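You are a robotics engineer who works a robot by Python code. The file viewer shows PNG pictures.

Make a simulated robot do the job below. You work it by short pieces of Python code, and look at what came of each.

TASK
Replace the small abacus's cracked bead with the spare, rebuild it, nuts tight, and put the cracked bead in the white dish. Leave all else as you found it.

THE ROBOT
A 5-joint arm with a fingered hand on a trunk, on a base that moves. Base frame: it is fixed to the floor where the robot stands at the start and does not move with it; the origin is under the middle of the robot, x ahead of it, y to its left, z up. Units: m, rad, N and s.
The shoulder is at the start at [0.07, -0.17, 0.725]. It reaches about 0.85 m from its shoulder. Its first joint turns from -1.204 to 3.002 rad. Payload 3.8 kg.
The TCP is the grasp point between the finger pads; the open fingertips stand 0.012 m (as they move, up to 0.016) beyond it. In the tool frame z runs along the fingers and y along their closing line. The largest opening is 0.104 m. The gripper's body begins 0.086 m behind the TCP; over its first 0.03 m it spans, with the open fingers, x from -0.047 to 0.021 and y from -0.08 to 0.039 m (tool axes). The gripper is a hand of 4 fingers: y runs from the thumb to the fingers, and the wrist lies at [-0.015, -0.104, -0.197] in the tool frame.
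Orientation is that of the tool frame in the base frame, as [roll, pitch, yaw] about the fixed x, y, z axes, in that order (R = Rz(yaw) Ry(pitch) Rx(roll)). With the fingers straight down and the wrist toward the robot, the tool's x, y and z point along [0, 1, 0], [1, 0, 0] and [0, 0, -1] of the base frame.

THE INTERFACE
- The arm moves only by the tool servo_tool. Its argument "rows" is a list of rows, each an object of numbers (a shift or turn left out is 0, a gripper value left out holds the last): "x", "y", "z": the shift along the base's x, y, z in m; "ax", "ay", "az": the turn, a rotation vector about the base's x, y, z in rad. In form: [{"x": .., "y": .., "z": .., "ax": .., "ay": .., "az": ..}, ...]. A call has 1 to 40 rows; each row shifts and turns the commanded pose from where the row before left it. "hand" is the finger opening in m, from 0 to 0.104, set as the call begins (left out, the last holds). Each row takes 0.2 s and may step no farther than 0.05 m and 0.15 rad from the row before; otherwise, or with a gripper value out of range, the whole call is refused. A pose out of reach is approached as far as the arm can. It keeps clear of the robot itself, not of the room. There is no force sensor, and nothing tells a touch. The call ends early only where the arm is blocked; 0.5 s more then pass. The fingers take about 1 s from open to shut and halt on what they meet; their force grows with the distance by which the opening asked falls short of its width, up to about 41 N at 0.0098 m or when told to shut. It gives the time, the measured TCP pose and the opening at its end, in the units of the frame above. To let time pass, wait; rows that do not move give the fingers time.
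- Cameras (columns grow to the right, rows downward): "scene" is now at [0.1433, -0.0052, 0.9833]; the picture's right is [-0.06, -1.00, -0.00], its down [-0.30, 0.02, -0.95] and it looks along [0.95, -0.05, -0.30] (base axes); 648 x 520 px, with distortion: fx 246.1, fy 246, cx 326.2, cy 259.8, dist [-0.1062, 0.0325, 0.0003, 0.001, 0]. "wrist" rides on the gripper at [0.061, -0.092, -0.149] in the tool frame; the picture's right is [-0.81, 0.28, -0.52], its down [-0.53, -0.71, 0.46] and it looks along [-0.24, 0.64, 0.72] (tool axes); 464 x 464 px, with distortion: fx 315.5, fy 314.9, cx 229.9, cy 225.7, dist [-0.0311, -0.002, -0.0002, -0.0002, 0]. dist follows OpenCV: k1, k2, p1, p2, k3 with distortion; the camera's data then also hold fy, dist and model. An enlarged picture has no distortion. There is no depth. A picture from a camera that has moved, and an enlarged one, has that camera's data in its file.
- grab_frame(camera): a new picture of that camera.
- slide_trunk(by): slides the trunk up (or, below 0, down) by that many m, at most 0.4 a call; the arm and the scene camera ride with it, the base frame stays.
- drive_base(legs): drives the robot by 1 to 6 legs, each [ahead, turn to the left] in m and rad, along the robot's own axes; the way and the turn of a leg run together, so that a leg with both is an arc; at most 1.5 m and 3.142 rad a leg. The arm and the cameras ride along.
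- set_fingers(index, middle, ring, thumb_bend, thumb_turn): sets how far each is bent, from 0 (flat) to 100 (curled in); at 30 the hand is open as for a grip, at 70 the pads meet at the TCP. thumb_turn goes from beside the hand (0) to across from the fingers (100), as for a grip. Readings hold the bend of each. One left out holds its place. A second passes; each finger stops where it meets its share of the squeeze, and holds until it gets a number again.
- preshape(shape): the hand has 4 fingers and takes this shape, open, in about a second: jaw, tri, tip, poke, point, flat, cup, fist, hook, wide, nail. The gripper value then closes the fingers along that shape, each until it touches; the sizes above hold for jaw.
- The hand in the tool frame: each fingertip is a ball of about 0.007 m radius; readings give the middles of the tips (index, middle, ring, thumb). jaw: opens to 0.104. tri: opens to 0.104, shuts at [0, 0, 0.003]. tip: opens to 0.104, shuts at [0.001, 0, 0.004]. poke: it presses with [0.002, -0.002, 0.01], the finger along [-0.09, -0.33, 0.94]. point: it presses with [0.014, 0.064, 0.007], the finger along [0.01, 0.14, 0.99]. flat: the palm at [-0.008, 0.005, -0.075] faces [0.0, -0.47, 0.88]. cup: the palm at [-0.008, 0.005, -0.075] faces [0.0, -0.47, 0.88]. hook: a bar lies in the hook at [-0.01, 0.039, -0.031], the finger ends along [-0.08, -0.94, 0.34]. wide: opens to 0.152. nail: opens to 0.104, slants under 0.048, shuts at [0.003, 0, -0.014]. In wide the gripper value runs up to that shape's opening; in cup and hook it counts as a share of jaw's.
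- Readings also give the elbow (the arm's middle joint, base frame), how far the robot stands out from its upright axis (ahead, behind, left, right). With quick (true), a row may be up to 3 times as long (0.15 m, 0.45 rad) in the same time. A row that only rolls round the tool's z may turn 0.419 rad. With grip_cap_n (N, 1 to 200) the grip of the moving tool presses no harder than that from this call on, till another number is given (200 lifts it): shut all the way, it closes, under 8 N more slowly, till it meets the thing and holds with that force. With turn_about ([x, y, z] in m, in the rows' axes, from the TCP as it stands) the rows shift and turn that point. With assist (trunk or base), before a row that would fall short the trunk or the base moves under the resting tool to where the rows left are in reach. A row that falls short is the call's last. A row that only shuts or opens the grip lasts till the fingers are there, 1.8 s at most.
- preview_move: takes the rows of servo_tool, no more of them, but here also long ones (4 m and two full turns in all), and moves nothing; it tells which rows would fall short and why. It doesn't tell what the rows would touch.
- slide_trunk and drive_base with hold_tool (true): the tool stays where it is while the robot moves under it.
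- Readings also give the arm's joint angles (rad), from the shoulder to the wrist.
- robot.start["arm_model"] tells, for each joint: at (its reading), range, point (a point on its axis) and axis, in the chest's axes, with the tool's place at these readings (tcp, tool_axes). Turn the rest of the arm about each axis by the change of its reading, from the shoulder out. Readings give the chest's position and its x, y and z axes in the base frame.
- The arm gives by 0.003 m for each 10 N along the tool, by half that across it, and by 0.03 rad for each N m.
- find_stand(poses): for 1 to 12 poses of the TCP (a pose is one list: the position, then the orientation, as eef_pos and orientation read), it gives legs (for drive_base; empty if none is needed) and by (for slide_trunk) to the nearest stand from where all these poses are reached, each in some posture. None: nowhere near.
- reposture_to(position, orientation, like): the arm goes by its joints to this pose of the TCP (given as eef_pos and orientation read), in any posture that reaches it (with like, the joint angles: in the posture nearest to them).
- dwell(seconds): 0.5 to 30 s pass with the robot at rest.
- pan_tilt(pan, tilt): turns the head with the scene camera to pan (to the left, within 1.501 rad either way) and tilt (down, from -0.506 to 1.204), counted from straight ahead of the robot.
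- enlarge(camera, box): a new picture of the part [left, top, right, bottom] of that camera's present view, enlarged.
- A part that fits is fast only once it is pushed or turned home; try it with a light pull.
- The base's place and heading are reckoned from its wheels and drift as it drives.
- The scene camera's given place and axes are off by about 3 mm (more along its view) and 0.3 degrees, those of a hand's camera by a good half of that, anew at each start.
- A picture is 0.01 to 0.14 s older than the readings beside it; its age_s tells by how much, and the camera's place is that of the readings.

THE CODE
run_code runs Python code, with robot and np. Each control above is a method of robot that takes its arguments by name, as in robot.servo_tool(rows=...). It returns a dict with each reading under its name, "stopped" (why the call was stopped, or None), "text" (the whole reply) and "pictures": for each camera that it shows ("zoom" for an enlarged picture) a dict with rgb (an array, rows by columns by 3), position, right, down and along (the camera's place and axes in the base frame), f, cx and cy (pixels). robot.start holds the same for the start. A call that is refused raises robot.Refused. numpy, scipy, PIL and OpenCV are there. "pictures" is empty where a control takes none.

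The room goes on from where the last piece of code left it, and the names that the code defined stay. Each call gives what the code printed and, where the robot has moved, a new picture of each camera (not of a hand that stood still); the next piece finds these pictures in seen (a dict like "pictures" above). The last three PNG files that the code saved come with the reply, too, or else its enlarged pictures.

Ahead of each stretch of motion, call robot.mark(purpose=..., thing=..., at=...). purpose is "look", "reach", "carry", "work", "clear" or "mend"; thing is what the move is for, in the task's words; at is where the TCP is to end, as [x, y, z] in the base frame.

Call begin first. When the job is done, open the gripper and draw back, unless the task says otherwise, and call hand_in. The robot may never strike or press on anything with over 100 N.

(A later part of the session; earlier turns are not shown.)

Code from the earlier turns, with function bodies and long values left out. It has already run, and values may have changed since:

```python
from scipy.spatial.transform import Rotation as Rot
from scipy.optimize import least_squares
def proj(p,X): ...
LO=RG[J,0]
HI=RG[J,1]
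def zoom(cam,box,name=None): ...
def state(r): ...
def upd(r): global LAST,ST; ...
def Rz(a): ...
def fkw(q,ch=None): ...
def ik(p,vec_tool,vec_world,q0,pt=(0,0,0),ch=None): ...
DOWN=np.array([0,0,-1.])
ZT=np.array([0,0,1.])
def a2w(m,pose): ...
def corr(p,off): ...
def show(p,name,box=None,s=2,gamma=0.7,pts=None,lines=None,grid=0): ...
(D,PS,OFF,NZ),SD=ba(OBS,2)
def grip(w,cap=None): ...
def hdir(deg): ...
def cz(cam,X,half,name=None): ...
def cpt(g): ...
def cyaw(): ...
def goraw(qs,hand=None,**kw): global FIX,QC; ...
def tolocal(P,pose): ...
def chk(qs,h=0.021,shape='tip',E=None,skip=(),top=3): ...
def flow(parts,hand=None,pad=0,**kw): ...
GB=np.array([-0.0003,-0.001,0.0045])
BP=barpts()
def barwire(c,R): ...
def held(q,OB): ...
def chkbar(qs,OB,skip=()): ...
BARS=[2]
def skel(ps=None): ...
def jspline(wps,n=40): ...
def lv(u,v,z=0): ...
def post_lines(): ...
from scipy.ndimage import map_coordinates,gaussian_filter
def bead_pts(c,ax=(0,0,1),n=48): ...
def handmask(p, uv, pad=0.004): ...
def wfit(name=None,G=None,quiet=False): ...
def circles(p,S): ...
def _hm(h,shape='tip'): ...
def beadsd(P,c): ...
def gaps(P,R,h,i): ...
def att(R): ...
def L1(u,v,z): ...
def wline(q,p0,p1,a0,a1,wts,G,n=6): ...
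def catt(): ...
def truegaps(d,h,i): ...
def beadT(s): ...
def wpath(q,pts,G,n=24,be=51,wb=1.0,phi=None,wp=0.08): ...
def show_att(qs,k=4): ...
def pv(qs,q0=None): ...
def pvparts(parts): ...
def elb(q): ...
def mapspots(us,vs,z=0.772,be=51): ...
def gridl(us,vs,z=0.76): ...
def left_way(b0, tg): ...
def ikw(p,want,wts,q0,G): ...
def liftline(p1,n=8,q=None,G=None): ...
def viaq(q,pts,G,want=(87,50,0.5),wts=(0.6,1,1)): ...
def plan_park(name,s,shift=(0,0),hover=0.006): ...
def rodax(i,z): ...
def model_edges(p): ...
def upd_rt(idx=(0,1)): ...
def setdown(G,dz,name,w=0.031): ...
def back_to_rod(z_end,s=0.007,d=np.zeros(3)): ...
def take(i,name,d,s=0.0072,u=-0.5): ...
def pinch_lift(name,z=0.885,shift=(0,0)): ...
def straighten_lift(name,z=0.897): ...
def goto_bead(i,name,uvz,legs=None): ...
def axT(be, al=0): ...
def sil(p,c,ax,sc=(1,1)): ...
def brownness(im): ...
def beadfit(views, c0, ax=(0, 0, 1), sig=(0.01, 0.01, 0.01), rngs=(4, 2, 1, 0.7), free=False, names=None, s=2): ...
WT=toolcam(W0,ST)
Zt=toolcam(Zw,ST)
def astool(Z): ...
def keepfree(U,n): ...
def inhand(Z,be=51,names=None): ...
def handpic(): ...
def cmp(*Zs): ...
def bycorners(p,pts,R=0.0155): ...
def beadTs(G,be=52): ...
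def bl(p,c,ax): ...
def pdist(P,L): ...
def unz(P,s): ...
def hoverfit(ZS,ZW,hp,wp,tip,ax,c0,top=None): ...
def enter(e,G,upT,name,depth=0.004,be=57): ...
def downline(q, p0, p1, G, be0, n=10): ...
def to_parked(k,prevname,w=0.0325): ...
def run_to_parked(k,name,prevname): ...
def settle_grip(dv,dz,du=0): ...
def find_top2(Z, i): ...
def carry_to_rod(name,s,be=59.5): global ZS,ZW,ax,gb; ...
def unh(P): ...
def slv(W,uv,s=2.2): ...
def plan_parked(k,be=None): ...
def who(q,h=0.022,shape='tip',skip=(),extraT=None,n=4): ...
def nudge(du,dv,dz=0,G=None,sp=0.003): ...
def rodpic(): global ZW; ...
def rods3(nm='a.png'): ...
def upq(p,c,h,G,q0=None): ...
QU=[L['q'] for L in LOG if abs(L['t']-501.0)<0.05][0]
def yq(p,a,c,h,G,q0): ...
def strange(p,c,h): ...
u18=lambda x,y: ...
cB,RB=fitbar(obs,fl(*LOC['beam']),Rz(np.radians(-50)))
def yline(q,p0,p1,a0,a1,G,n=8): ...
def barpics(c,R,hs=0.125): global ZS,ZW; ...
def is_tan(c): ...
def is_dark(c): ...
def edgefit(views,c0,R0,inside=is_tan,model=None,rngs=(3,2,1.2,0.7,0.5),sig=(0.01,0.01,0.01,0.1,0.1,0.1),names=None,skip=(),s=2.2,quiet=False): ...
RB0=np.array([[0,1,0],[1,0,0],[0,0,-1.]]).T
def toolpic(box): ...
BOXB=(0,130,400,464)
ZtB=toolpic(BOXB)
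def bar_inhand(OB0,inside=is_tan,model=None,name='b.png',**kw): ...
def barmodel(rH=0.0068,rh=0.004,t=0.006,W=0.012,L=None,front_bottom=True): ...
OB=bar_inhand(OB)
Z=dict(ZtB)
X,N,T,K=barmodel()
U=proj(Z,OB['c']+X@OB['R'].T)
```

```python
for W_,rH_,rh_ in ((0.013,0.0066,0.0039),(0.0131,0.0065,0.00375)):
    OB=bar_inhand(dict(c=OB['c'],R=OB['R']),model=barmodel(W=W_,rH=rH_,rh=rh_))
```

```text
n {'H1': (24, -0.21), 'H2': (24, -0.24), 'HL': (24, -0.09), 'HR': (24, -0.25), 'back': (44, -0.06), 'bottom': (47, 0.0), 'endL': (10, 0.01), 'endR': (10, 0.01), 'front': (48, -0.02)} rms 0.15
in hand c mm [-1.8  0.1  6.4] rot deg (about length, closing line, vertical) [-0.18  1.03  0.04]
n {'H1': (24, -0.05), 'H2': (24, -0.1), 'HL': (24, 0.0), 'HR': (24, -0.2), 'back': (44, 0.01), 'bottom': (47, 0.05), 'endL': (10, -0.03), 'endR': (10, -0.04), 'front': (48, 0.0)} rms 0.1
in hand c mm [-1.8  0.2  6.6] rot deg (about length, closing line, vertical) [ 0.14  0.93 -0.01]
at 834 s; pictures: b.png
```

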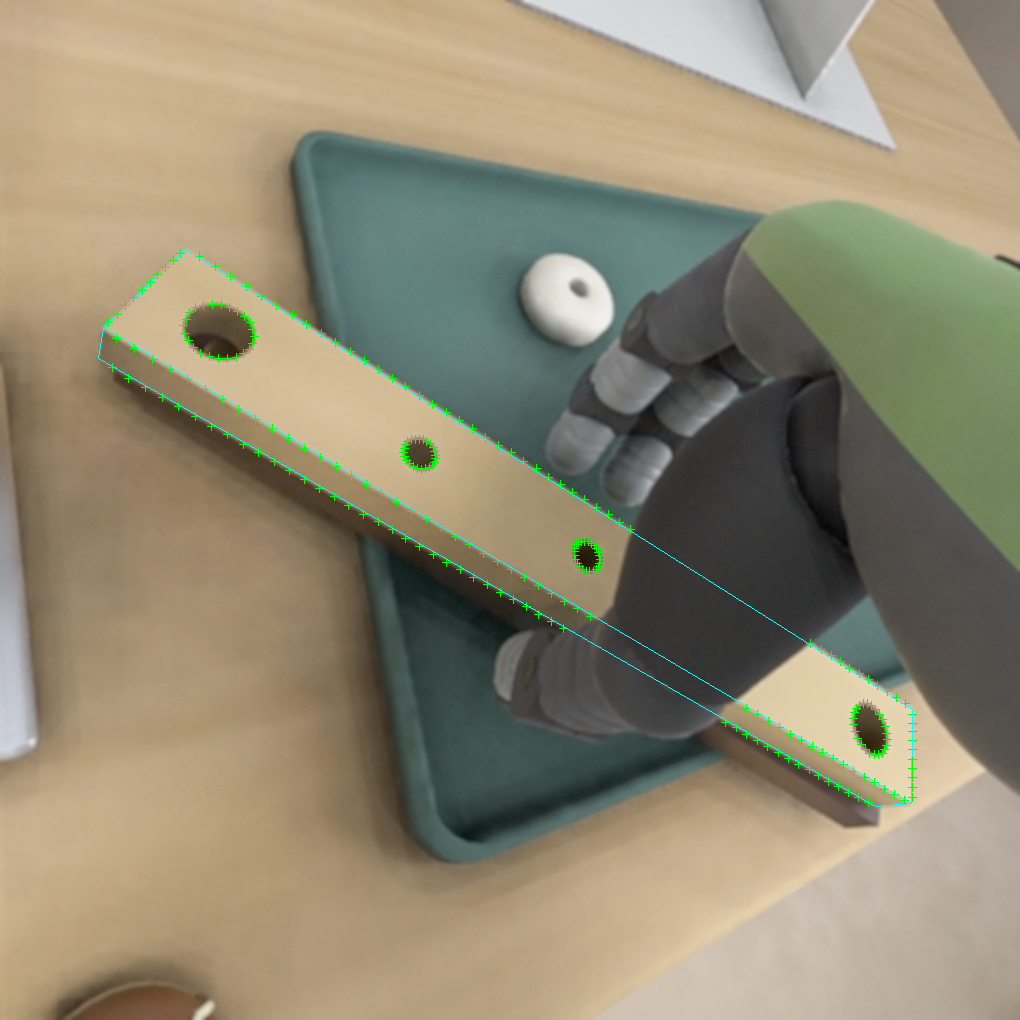

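```python
MB=barmodel(W=0.0131,rH=0.0065,rh=0.00372)
p0=cpt(GB);d=fkw(QC)[1]@np.array([-0.0014,0,0.0022])
flow([(yline(QC,p0,p0+d,cyaw(),cyaw(),GB,2),0.003)])
grip(0,3);print(LAST['fingertips'])
OB=bar_inhand(dict(c=OB['c']-[-0.0014,0,0.0022],R=OB['R']),model=MB)
```

```text
t 834.0 n 1 stop None p [ 0.6861 -0.2783  0.7922] err [ 0.7 -0.   0.4] bend [53.0, 53.0, 95.0, 54.0, 100.0] tip [0.0099, 0.0291, 0.005]
t 835.3 grip 0 stop None p [ 0.6859 -0.2785  0.7924] op 0.0182 bend [63.0, 63.0, 96.0, 61.0, 100.0] tips [0.0093, 0.0145, 0.0054] [0.0013, -0.0222, 0.0041]
[[0.0093, 0.0145, 0.0054], [-0.0093, 0.016, 0.0042], [-0.0244, -0.0073, -0.0562], [0.0013, -0.0222, 0.0041]]
n {'H1': (24, -0.01), 'H2': (24, -0.05), 'HL': (24, 0.01), 'HR': (24, -0.15), 'back': (45, 0.03), 'bottom': (45, 0.07), 'endL': (10, -0.01), 'endR': (10, -0.09), 'front': (47, 0.0)} rms 0.11
in hand c mm [-0.8 -1.8  4.3] rot deg (about length, closing line, vertical) [0.2  0.91 0.4 ]
at 835 s; pictures: scene, wrist, b.png
```

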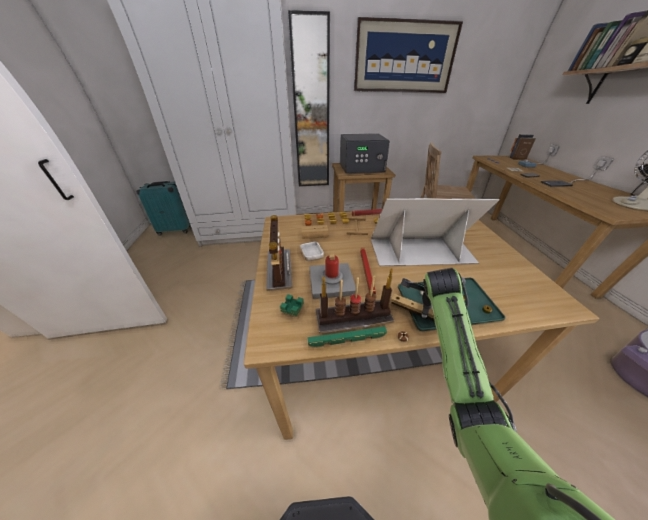

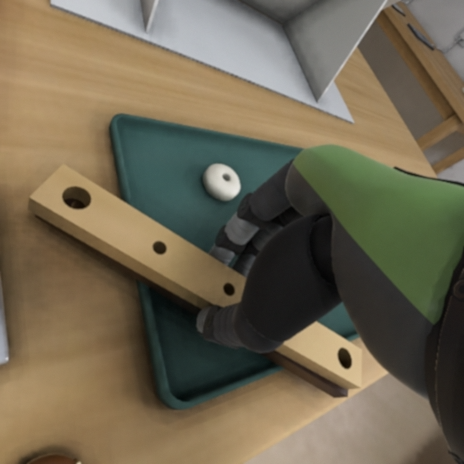

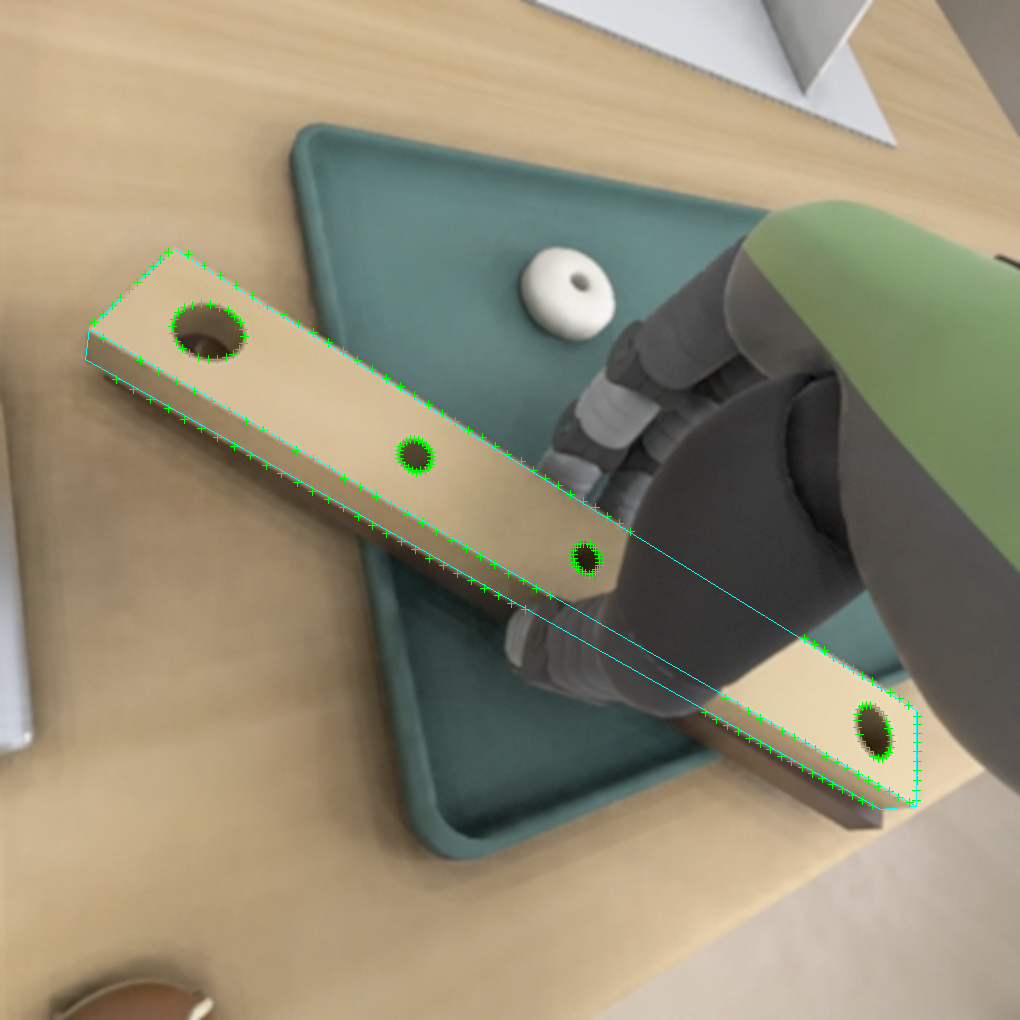

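```python
p0=cpt(GB);qs=yline(QC,p0,p0+[0,0,0.03],cyaw(),cyaw(),GB,4)
robot.mark(purpose='carry',thing='beam',at=[float(v) for v in a2w((0,0,0.962),PS[1])])
flow([(qs,0.008)]);print(LAST['fingertips'],LAST['opening'])
OB=bar_inhand(OB,model=MB)
```

```text
t 836.6 n 4 stop None p [ 0.6844 -0.2798  0.8211] err [-1.1 -1.5 -0.7] bend [63.0, 62.0, 99.0, 61.0, 100.0] tip [0.0104, 0.0149, 0.0051]
[[0.0104, 0.0149, 0.0051], [-0.0095, 0.0173, 0.0039], [-0.0253, -0.0065, -0.0611], [0.0013, -0.0222, 0.0041]] 0.0184
n {'H1': (24, -0.02), 'H2': (24, -0.1), 'HL': (24, 0.06), 'HR': (24, -0.17), 'back': (44, -0.0), 'bottom': (44, 0.03), 'endL': (10, -0.02), 'endR': (10, -0.01), 'front': (47, 0.03)} rms 0.11
in hand c mm [-0.5 -1.5  4.7] rot deg (about length, closing line, vertical) [0.48 0.65 1.9 ]
at 837 s; pictures: scene, wrist, b.png
```

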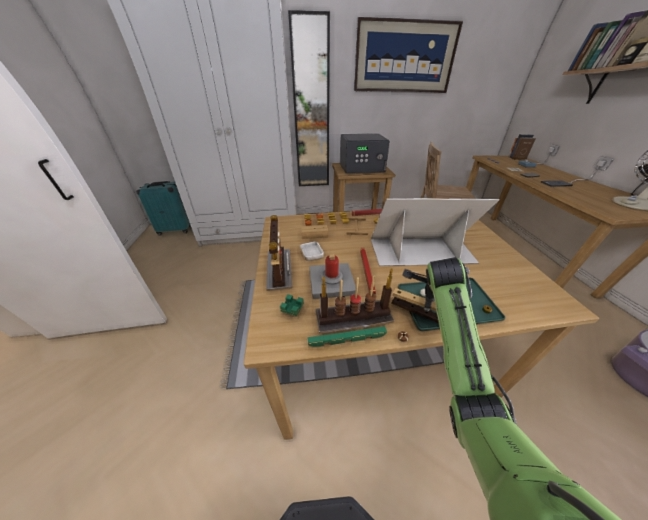

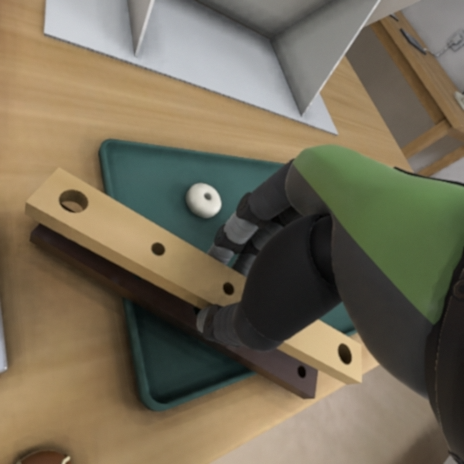

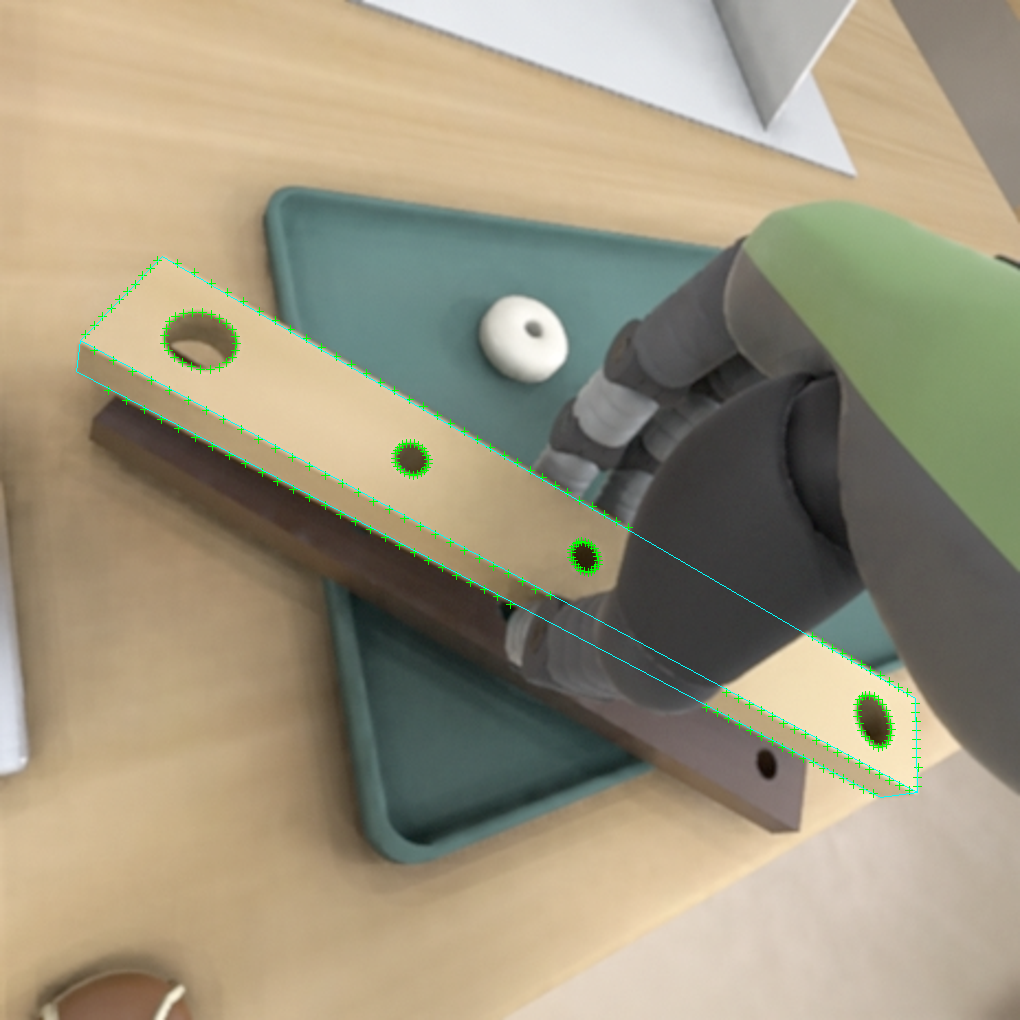

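```python
BARS[0]=1
def barq(q,p,OB,yaw=None):
    q,e=ik(p,OB['R'][:,0],hdir(np.degrees(PS[1][2]) if yaw is None else yaw),q,OB['c']);assert e<3e-4,(e,q);return q
def baratt(R): return Rot.from_matrix(Rz(-PS[1][2])@R).as_euler('xyz',degrees=True).round(2)
def plan_bar(OB,zh,zup=0.90):
    c0=held(QC,OB)[0];hov=a2w((0,0,zh),PS[1])
    qh=barq(QU,hov,OB);print('hover att',baratt(held(qh,OB)[1]),qh)
    W=[c0+[0,0,(zup-c0[2])*0.55],np.r_[c0[:2]*0.95+hov[:2]*0.05,zup+0.025],np.r_[c0[:2]*0.7+hov[:2]*0.3,zh+0.013],np.r_[c0[:2]*0.25+hov[:2]*0.75,zh+0.014]]
    V=[];q=QC
    for p in W: q,e=ik(p,ZT,DOWN,q,OB['c']);assert e<3e-4,(e,q);V.append(q)
    V.append(barq(qh,hov+[0,0,0.008],OB));V.append(qh)
    qs=jspline([QC]+V,40);print(chkbar(qs,OB),chk(qs,0.02,'tri'),np.minimum(np.array(qs)-LO,HI-np.array(qs)).min().round(3));return qs
qs=plan_bar(OB,0.9565)
```

```text
hover att [ 1.25 -0.    0.  ] [ 0.8391 -0.0419  1.7405 -1.9267 -0.0283]
[(7.2, 'postR', 39), (11.3, 'postL', 39), (26.7, 'rod3', 39), (27.8, 'rod2', 39)] [(21.6, 'middle', 'postR', 28), (31.2, 'thumb', 'rod2', 39), (33.4, 'middle', 'bars', 0)] 0.017
at 837 s; pictures: none, as the robot has not moved
```

```python
def plan_bar(OB,zh,zup=0.90):
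    c0=held(QC,OB)[0];hov=a2w((0,0,zh),PS[1])
    qh=barq(QU,hov,OB);print('hover att',baratt(held(qh,OB)[1]),qh)
    W=[c0+[0,0,(zup-c0[2])*0.55],np.r_[c0[:2]*0.95+hov[:2]*0.05,zup+0.025],np.r_[c0[:2]*0.7+hov[:2]*0.3,zh+0.006],np.r_[c0[:2]*0.25+hov[:2]*0.75,zh+0.009]]
    V=[];q=QC
    for p in W: q,e=ik(p,ZT,DOWN,q,OB['c']);assert e<3e-4,(e,q);V.append(q)
    V.append(barq(qh,hov+[0,0,0.005],OB));V.append(qh)
    qs=jspline([QC]+V,40);print(chkbar(qs,OB),chk(qs,0.02,'tri'),np.minimum(np.array(qs)-LO,HI-np.array(qs)).min().round(3));return qs
qs=plan_bar(OB,0.9565)
flow([(qs[:34],0.026),(qs[34:],0.007)]);print(LAST['fingertips'],LAST['opening'])
OB=bar_inhand(OB,model=MB)
c_,R_=held(QC,OB);ZS=cz('scene',a2w((0,0,0.93),PS[1]),0.125)
show(ZS,'a.png',None,1.8,grid=50,lines=[proj(ZS,np.array(l)) for l in barwire(c_,R_)+skel()[-5:]])
```

```text
hover att [ 1.25 -0.    0.  ] [ 0.8391 -0.0419  1.7405 -1.9267 -0.0283]
[(7.2, 'postR', 39), (11.3, 'postL', 39), (26.7, 'rod3', 39), (27.8, 'rod2', 39)] [(16.5, 'middle', 'postR', 28), (31.2, 'thumb', 'rod2', 39), (33.3, 'middle', 'bars', 0)] 0.03
t 840.9 n 19 stop None p [ 0.7557 -0.0632  0.9609] err [ 0.5 -0.5 -0.4] bend [63.0, 62.0, 99.0, 61.0, 100.0] tip [0.0104, 0.0149, 0.0051]
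[[0.0104, 0.0149, 0.0051], [-0.0095, 0.0173, 0.0039], [-0.0253, -0.0065, -0.0611], [0.0013, -0.0222, 0.0041]] 0.0184
n {'H1': (24, -0.02), 'H2': (24, -0.08), 'HL': (24, 0.11), 'HR': (24, -0.12), 'back': (44, 0.05), 'bottom': (45, 0.08), 'endL': (10, -0.05), 'endR': (10, -0.05), 'front': (42, -0.02)} rms 0.13
in hand c mm [-0.5 -1.5  4.8] rot deg (about length, closing line, vertical) [0.62 0.66 1.99]
at 841 s; pictures: scene, wrist, b.png, a.png
```

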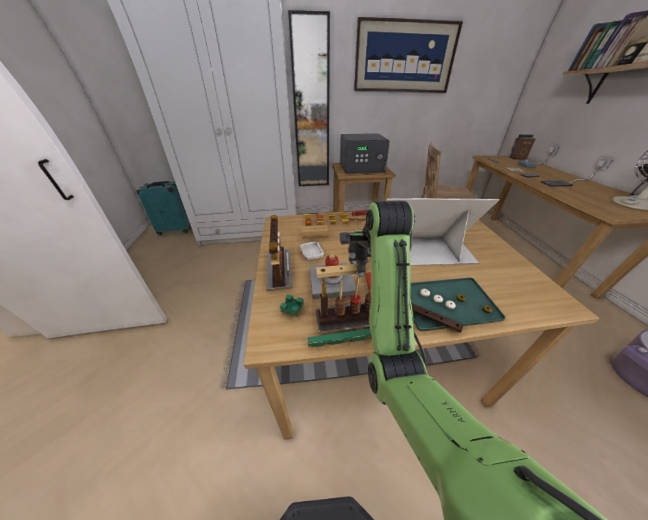

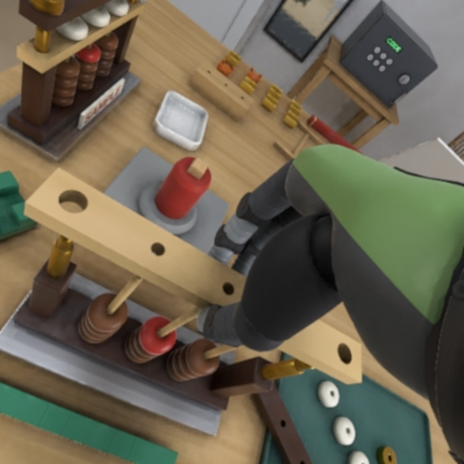

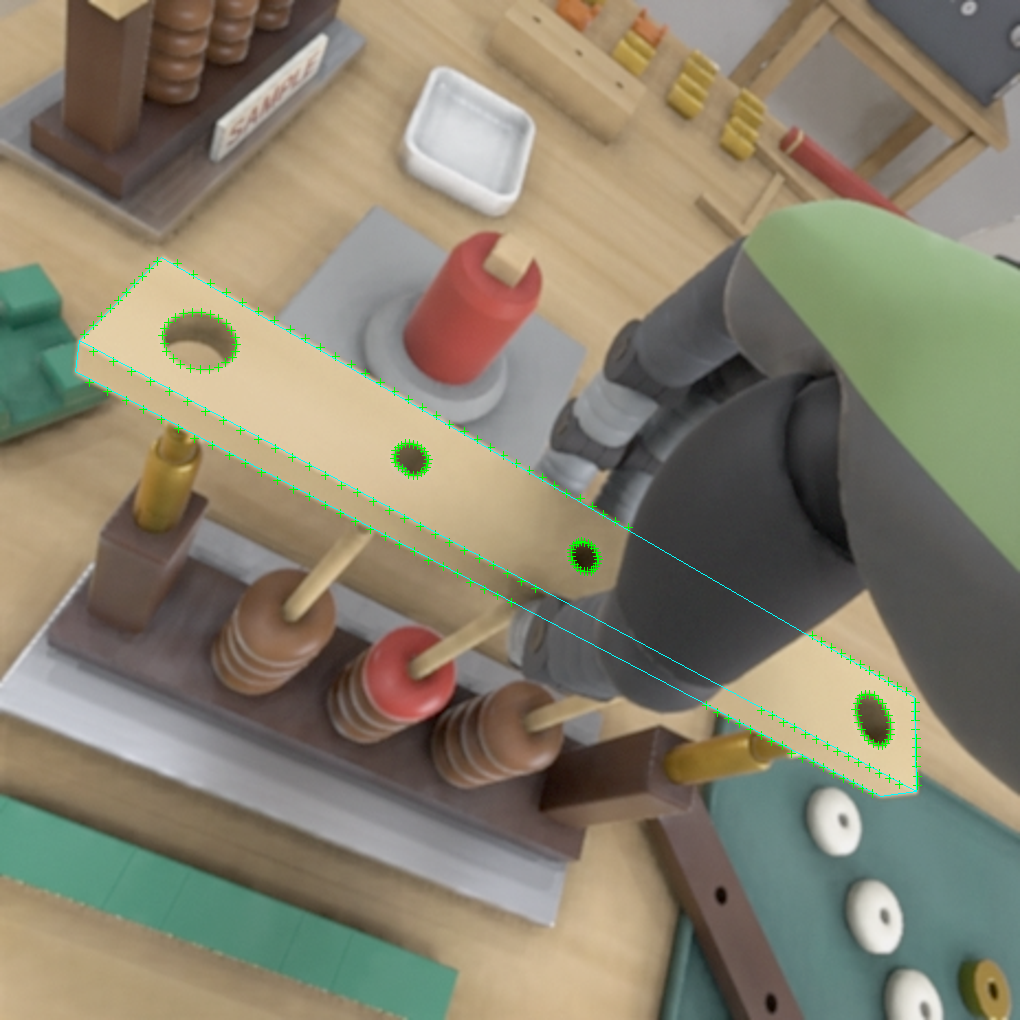

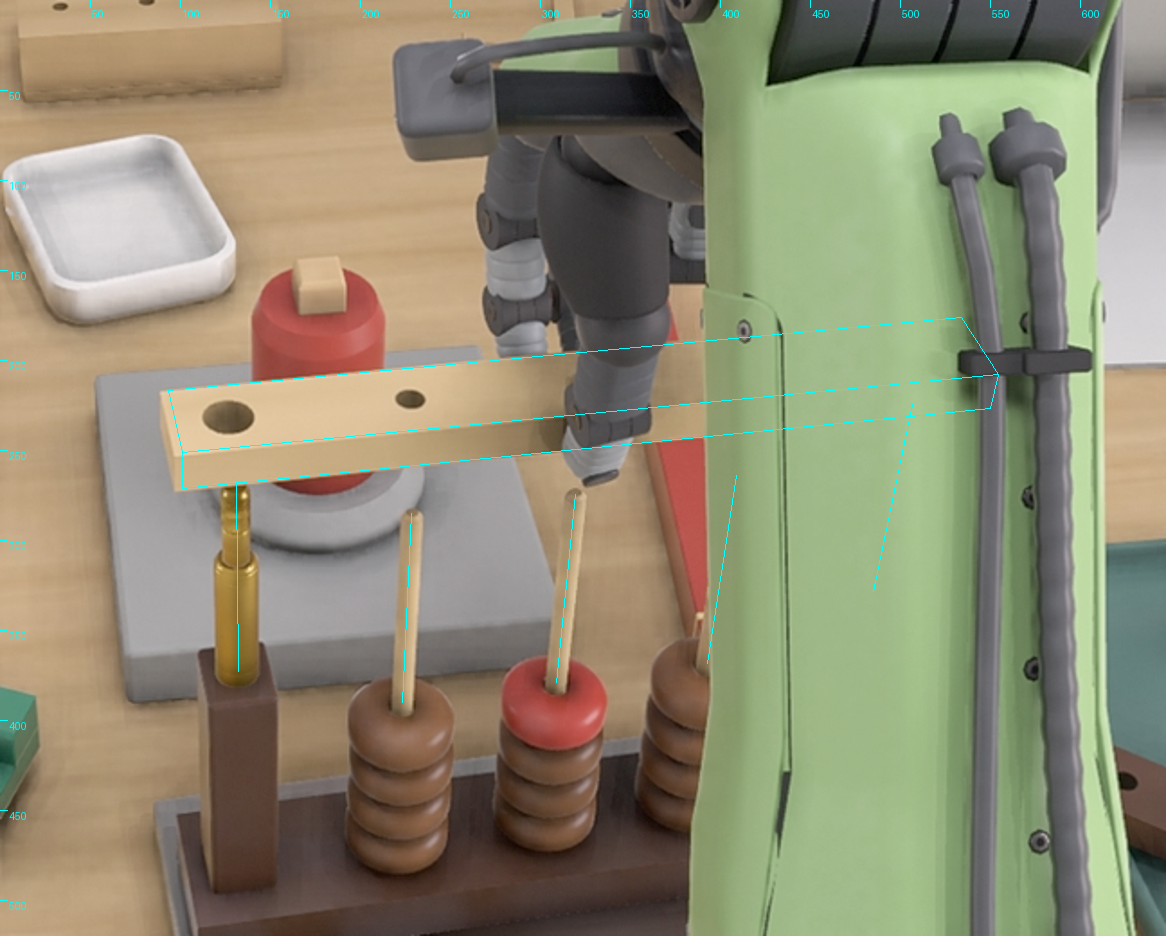

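```python
def is_gold(c): s=c.sum(-1)+1e-6;return (c[...,2]/s<0.21)&(c[...,0]/s>0.38)&(c[...,1]/s>0.315)
def movecam(p,x,about):
    R=Rot.from_rotvec(x[3:]).as_matrix();q=dict(p);q['position']=about+R@(p['position']-about)+x[:3]
    for k in ('right','down','along'): q[k]=R@p[k]
    return q
def abmodel(cam,zmaxrod=0.918,zminrod=0.854,zsl=(0.876,0.910),stud=True,foot=True):
    X=[];N=[];T=[];K=[]
    def cyl(u,r,z0,z1,n,k):
        for z in np.linspace(z0,z1,n):
            c=a2w((u,0,z),PS[1]);d=cam-c;d[2]=0;L=np.linalg.norm(d);d/=L;s=np.array([-d[1],d[0],0])
            for sg in (1,-1): nn=sg*s*np.sqrt(1-(r/L)**2)+d*r/L;X.append(c+r*nn);N.append(nn);T.append((0,0,1.));K.append(k)
    for sg,n in ((-1,'L'),(1,'R')):
        cyl(sg*D['Ls'],0.006,zsl[0],zsl[1],14,'gS'+n)
        if stud: cyl(sg*D['Ls'],0.0036,0.920,0.937,6,'gT'+n)
        if foot:
            c=a2w((sg*D['Ls'],0,0.871),PS[1]);d=cam-c;a0=np.arctan2(d[1],d[0])
            for a in a0+np.radians(np.linspace(-60,60,9)): nn=np.array([np.cos(a),np.sin(a),0]);X.append(c+0.006*nn);N.append(nn);T.append(np.cross((0,0,1),nn));K.append('gF'+n)
    for i in range(3): cyl((i-1)*D['Lr'],0.003,zminrod,zmaxrod,18,f'r{i+1}')
    return np.array(X),np.array(N),np.array(T),np.array(K)
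def findedges(p,im,W,Nw,Tw,rg,inside,off=2.5):
    U=proj(p,W);t=proj(p,W+1e-4*Tw)-U;t/=np.linalg.norm(t,axis=1)[:,None];n=np.c_[t[:,1],-t[:,0]];n*=np.sign((n*(proj(p,W+1e-4*Nw)-U)).sum(1))[:,None]
    pm=p['f']/((W-p['position'])@p['along'])/1000;ss=np.linspace(-rg,rg,41);Q=U[:,None]+(ss[None,:,None]*pm[:,None,None])*n[:,None]
    smp=lambda Q:np.stack([map_coordinates(im[...,k],[Q[...,1],Q[...,0]],order=1,mode='nearest') for k in range(3)],-1)
    g=np.linalg.norm(smp(Q+0.7*n[:,None])-smp(Q-0.7*n[:,None]),axis=-1)*inside(smp(Q-off*n[:,None]));k=g.argmax(1);ii=np.arange(len(k))
    ok=(g[ii,k]>5)&(k>0)&(k<40)&(U>4).all(1)&(U<np.array(im.shape[1::-1])-5).all(1);return ok,Q[ii,k],n,pm
def hidden_by_bar(p,W,c,R,W_=0.0131,t=0.006):
    o=(p['position']-c)@R;d=(W-c)@R-o;h=np.array([W_+0.0008,D['Lb']+0.0008,t+0.0008]);t1=(-h-o)/d;t2=(h-o)/d
    lo=np.minimum(t1,t2).max(1);hi=np.maximum(t1,t2).min(1);return (lo<hi)&(lo<1)
def jointfit(views,c0,R0,model,inside=is_tan,rngs=(3,2,1.2,0.8,0.6),names=None,s=None,abkw={},skip=(),quiet=False):
    # views: wrist pictures first (one pose error), then head pictures (another); everything in the abacus's frame
    XB,NB,TB,KB=model;x=np.zeros(18);about=a2w((0,0,0.92),PS[1]);ims=[gaussian_filter(p['rgb'].astype(float),(0.9,0.9,0)) for p,_ in views]
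    sig=np.r_[[0.004]*3,[0.02]*3,[0.002]*3,[0.004]*3,[0.005]*3,[0.03]*3]
    def un(x):
        cams=[movecam(p,x[6*k:6*k+6],about) for p,k in views];M=Rot.from_rotvec(x[3:6]).as_matrix()
        return cams,about+M@(c0+x[12:15]-about)+x[:3],M@Rot.from_rotvec(x[15:]).as_matrix()@R0
    for rg in rngs:
        cams,c,R=un(x);obs=[]
        for j,(p,im) in enumerate(zip(cams,ims)):
            ok,U,n,pm=findedges(p,im,c+XB@R.T,NB@R.T,TB@R.T,rg,inside,3.0);ok&=~np.isin(KB,skip);obs.append((j,1,XB[ok],U[ok],n[ok],pm[ok],KB[ok]))
            X,N,T,K=abmodel(p['position'],**abkw);vis=~hidden_by_bar(p,X,c,R)&~np.isin(K,skip)
            for pre,ins in (('g',is_gold),('r',is_tan)):
                m=np.char.startswith(K,pre)&vis
                if m.any(): ok,U,n,pm=findedges(p,im,X[m],N[m],T[m],min(rg,2.2),ins);obs.append((j,0,X[m][ok],U[ok],n[ok],pm[ok],K[m][ok]))
        obs=[o for o in obs if len(o[2])]
        def f(x,raw=False):
            cams,c,R=un(x);r=[((proj(cams[j],c+X@R.T if b else X).reshape(-1,2)-U)*n).sum(1)/pm for j,b,X,U,n,pm,K in obs]
            if raw: return r
            r=np.concatenate([a/max(0.15,rg*0.2)*(0.5 if o[6][0][0]=='r' else 1) for a,o in zip(r,obs)]);return np.r_[np.sign(r)*np.sqrt(2*np.log1p(r*r/2)),x/sig]
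        x=least_squares(f,x,x_scale=np.tile([1e-3]*3+[0.01]*3,3)).x
    cams,c,R=un(x)
    if not quiet:
        for o,r in zip(obs,f(x,True)): print(' view',o[0],{k:(int((o[6]==k).sum()),round(float(np.median(r[o[6]==k])),2)) for k in sorted(set(o[6]))})
        print(' cam corr mm/deg',(x[:3]*1000).round(1),np.degrees(x[3:6]).round(2),(x[6:9]*1000).round(1),np.degrees(x[9:12]).round(2),'bar',(x[12:15]*1000).round(1),np.degrees(x[15:]).round(2))
    Hs=tolocal(np.array([c+R@np.r_[BP[k][:2],-0.006] for k in ('HL','H1','H2','H3','HR')]),PS[1]);Hs[:,0]-=[-D['Ls'],-D['Lr'],0,D['Lr'],D['Ls']]
    print('underside holes du',(Hs[:,0]*1000).round(2),'dv',(Hs[:,1]*1000).round(2),'z',Hs[[0,2,4],2].round(4),'att',baratt(R))
    if names:
        for j,nm in enumerate(names):
            if nm: show(cams[j],nm,None,2.2 if views[j][1]==0 else 1.8,pts=np.vstack([o[3] for o in obs if o[0]==j]))
    return c,R,x
def wristpic(box):
    # wrist zoom placed by the commanded pose and the camera's fixed mount
    Z=zoom('wrist',box);P,R=fkw(QC);q=dict(Z);q['position']=P+R@WT['position']
    for k in ('right','down','along'): q[k]=R@WT[k]
    return q
def barviews(z=0.915):
    return [(wristpic((10,160,200,350)),0),(wristpic((190,260,380,450)),0),(cz('scene',a2w((-0.045,0,z),PS[1]),0.07),1)]
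VW=barviews();c_,R_=held(QC,OB)
c,R,x=jointfit(VW,c_,R_,MB,names=['a.png','b.png','c.png'])
```

```text
view 0 {'H1': (24, 0.12), 'HL': (24, 0.19), 'back': (23, 0.14), 'bottom': (26, 0.12), 'endL': (10, -0.09), 'front': (26, 0.0)}
 view 0 {'gFL': (8, -0.02), 'gSL': (27, -0.17), 'gTL': (2, -0.07)}
 view 0 {'r1': (35, -0.15), 'r2': (32, -0.06)}
 view 1 {'H2': (24, 0.12), 'HR': (24, 0.06), 'back': (17, 0.12), 'bottom': (18, 0.09), 'endR': (10, -0.03), 'front': (20, -0.0)}
 view 1 {'gFR': (8, -0.06), 'gSR': (26, -0.12), 'gTR': (2, -0.08)}
 view 1 {'r2': (4, 0.05), 'r3': (21, 0.06)}
 view 2 {'H1': (24, 0.15), 'H2': (6, -0.03), 'HL': (24, 0.16), 'back': (32, 0.06), 'bottom': (34, 0.09), 'endL': (10, 0.03), 'front': (33, -0.03)}
 view 2 {'gFL': (9, 0.0), 'gSL': (28, -0.12), 'gTL': (11, -0.24)}
 view 2 {'r1': (36, -0.01), 'r2': (35, 0.0), 'r3': (8, -0.16)}
 cam corr mm/deg [ 0.6  1.8 -0.2] [-0.37 -0.11 -0.05] [ 1.  -0.5 -1.3] [-0.11  0.11 -0.23] bar [-0.  -0.2 -0. ] [-0.04 -0.09 -0.02]
underside holes du [-2.08 -2.08 -2.09 -2.09 -2.1 ] dv [0.28 0.3  0.33 0.35 0.38] z [0.9516 0.9502 0.9487] att [ 0.88 -0.12  0.03]
at 841 s; pictures: a.png, b.png, c.png
```

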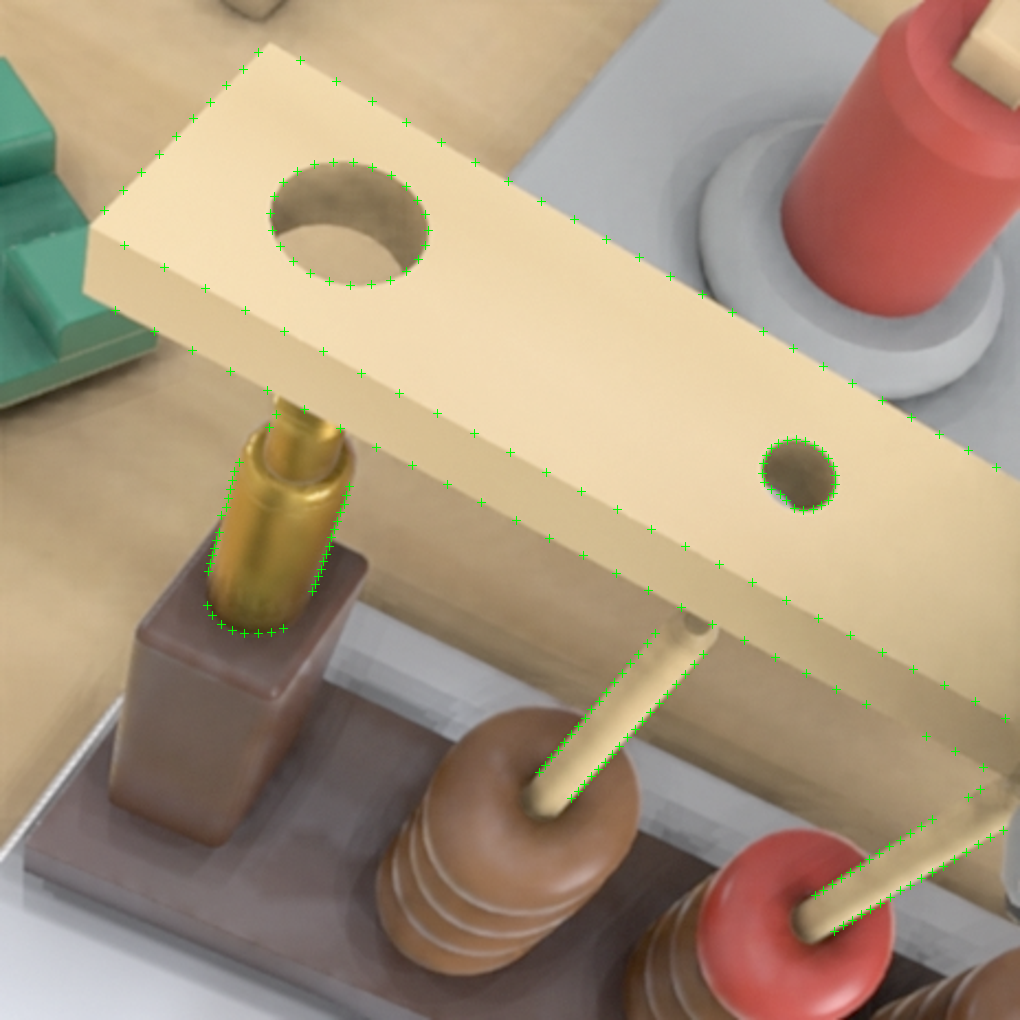

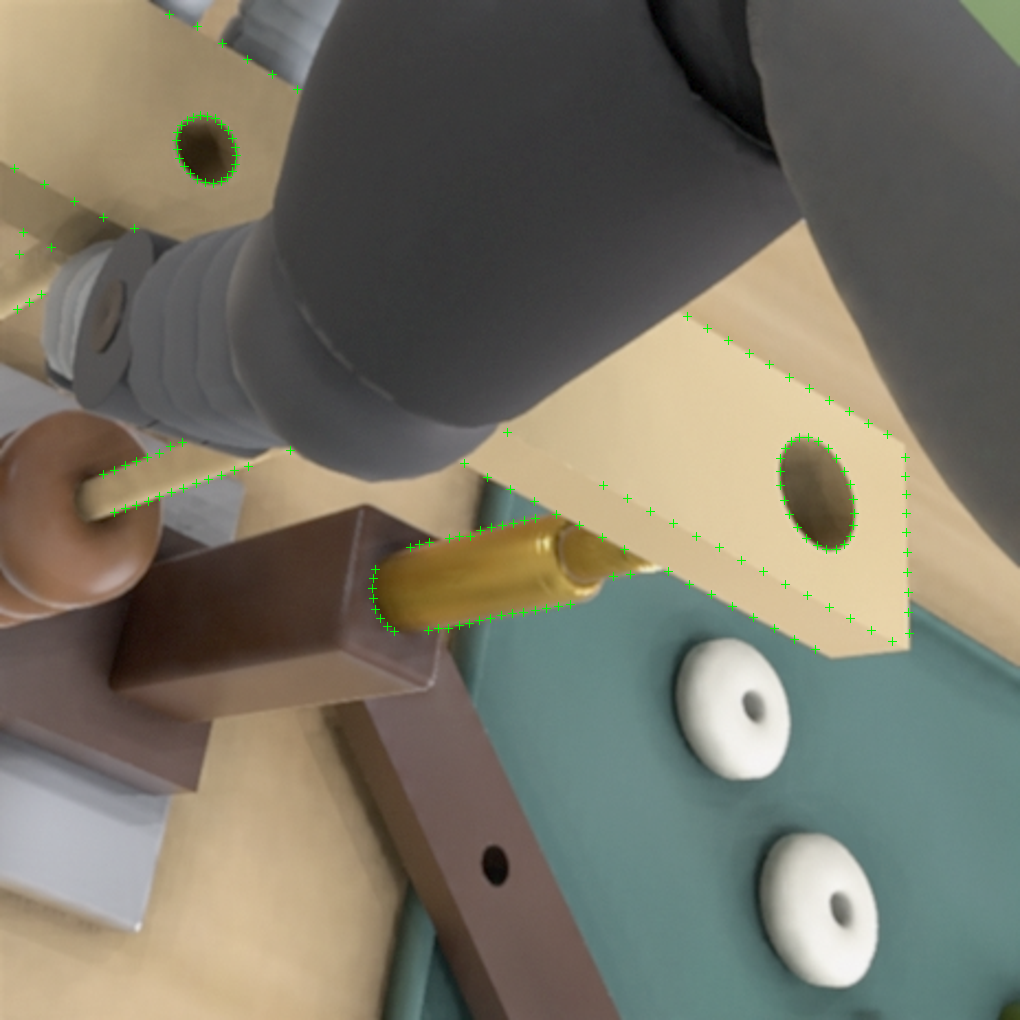

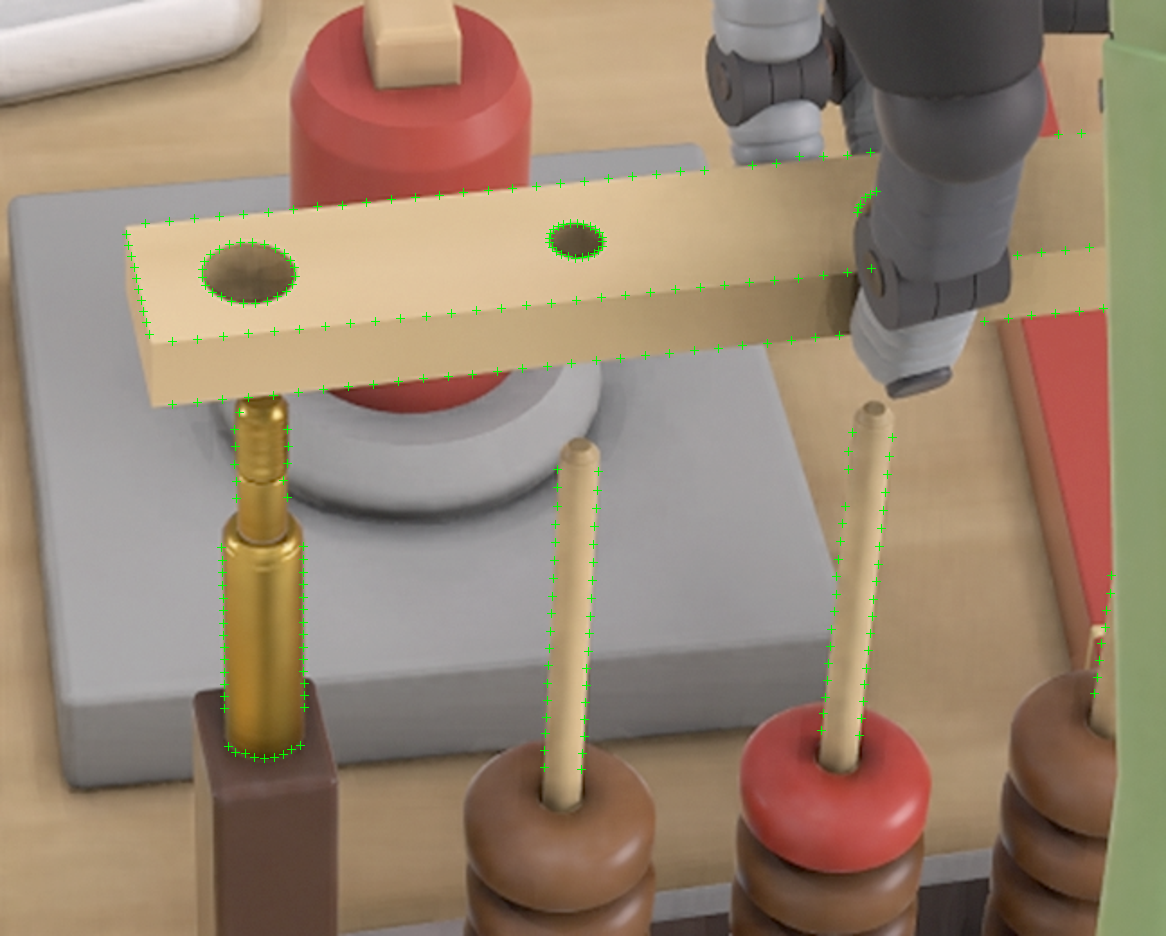

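```python
def barmove(du,dv,dz,dyaw=0,sp=0.004,first=0.35):
    c0,R0=held(QC,OB);y0=np.degrees(np.arctan2(R0[1,0],R0[0,0]));qs=[];q=QC
    for s in np.linspace(0,1,7)[1:]:
        b=min(1,s/first);q=barq(q,c0+lv(du*b,dv*b,dz*s)*1e-3,OB,y0+dyaw*b);qs.append(q)
    flow([(qs,sp)])
robot.mark(purpose='carry',thing='beam',at=[float(v) for v in a2w((0,0,0.8815),PS[1])])
barmove(2.1,-0.3,-21.5,sp=0.005)
VW=barviews(0.905);c_,R_=held(QC,OB)
c,R,x=jointfit(VW,c_,R_,MB,names=['a.png',None,'c.png'])
```

```text
t 842.3 n 5 stop None p [ 0.7534 -0.0642  0.9389] err [-1.2  0.6 -0.9] bend [62.0, 63.0, 99.0, 61.0, 100.0] tip [0.0102, 0.0152, 0.0044]
 view 0 {'H1': (24, 0.15), 'HL': (24, 0.15), 'back': (23, 0.15), 'bottom': (27, 0.12), 'endL': (10, -0.09), 'front': (26, 0.03)}
 view 0 {'gFL': (8, 0.01), 'gSL': (20, -0.21)}
 view 0 {'r1': (25, -0.18), 'r2': (22, -0.02)}
 view 1 {'H2': (24, 0.11), 'HR': (24, 0.06), 'back': (17, 0.12), 'bottom': (17, 0.12), 'endR': (10, -0.03), 'front': (21, 0.03)}
 view 1 {'gFR': (8, -0.09), 'gSR': (16, -0.02)}
 view 1 {'r2': (4, 0.08), 'r3': (7, 0.03)}
 view 2 {'H1': (24, 0.15), 'H2': (5, -0.03), 'HL': (24, 0.18), 'back': (33, 0.03), 'bottom': (34, 0.12), 'endL': (10, 0.03), 'front': (32, -0.03)}
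 view 2 {'gFL': (9, 0.01), 'gSL': (28, -0.09)}
 view 2 {'r1': (34, 0.05), 'r2': (29, 0.0), 'r3': (8, -0.17)}
 cam corr mm/deg [ 0.3  2.2 -0.1] [-0.22 -0.06 -0.18] [ 1.  -0.5 -1.2] [-0.1   0.08 -0.21] bar [-0.1  0.2 -0.1] [-0.68  0.25 -0.88]
underside holes du [-0.38 -0.38 -0.39 -0.4  -0.4 ] dv [ 1.16  0.36 -0.41 -1.17 -1.97] z [0.9288 0.9287 0.9286] att [ 0.08  0.07 -0.96]
at 842 s; pictures: scene, wrist, a.png, c.png
```

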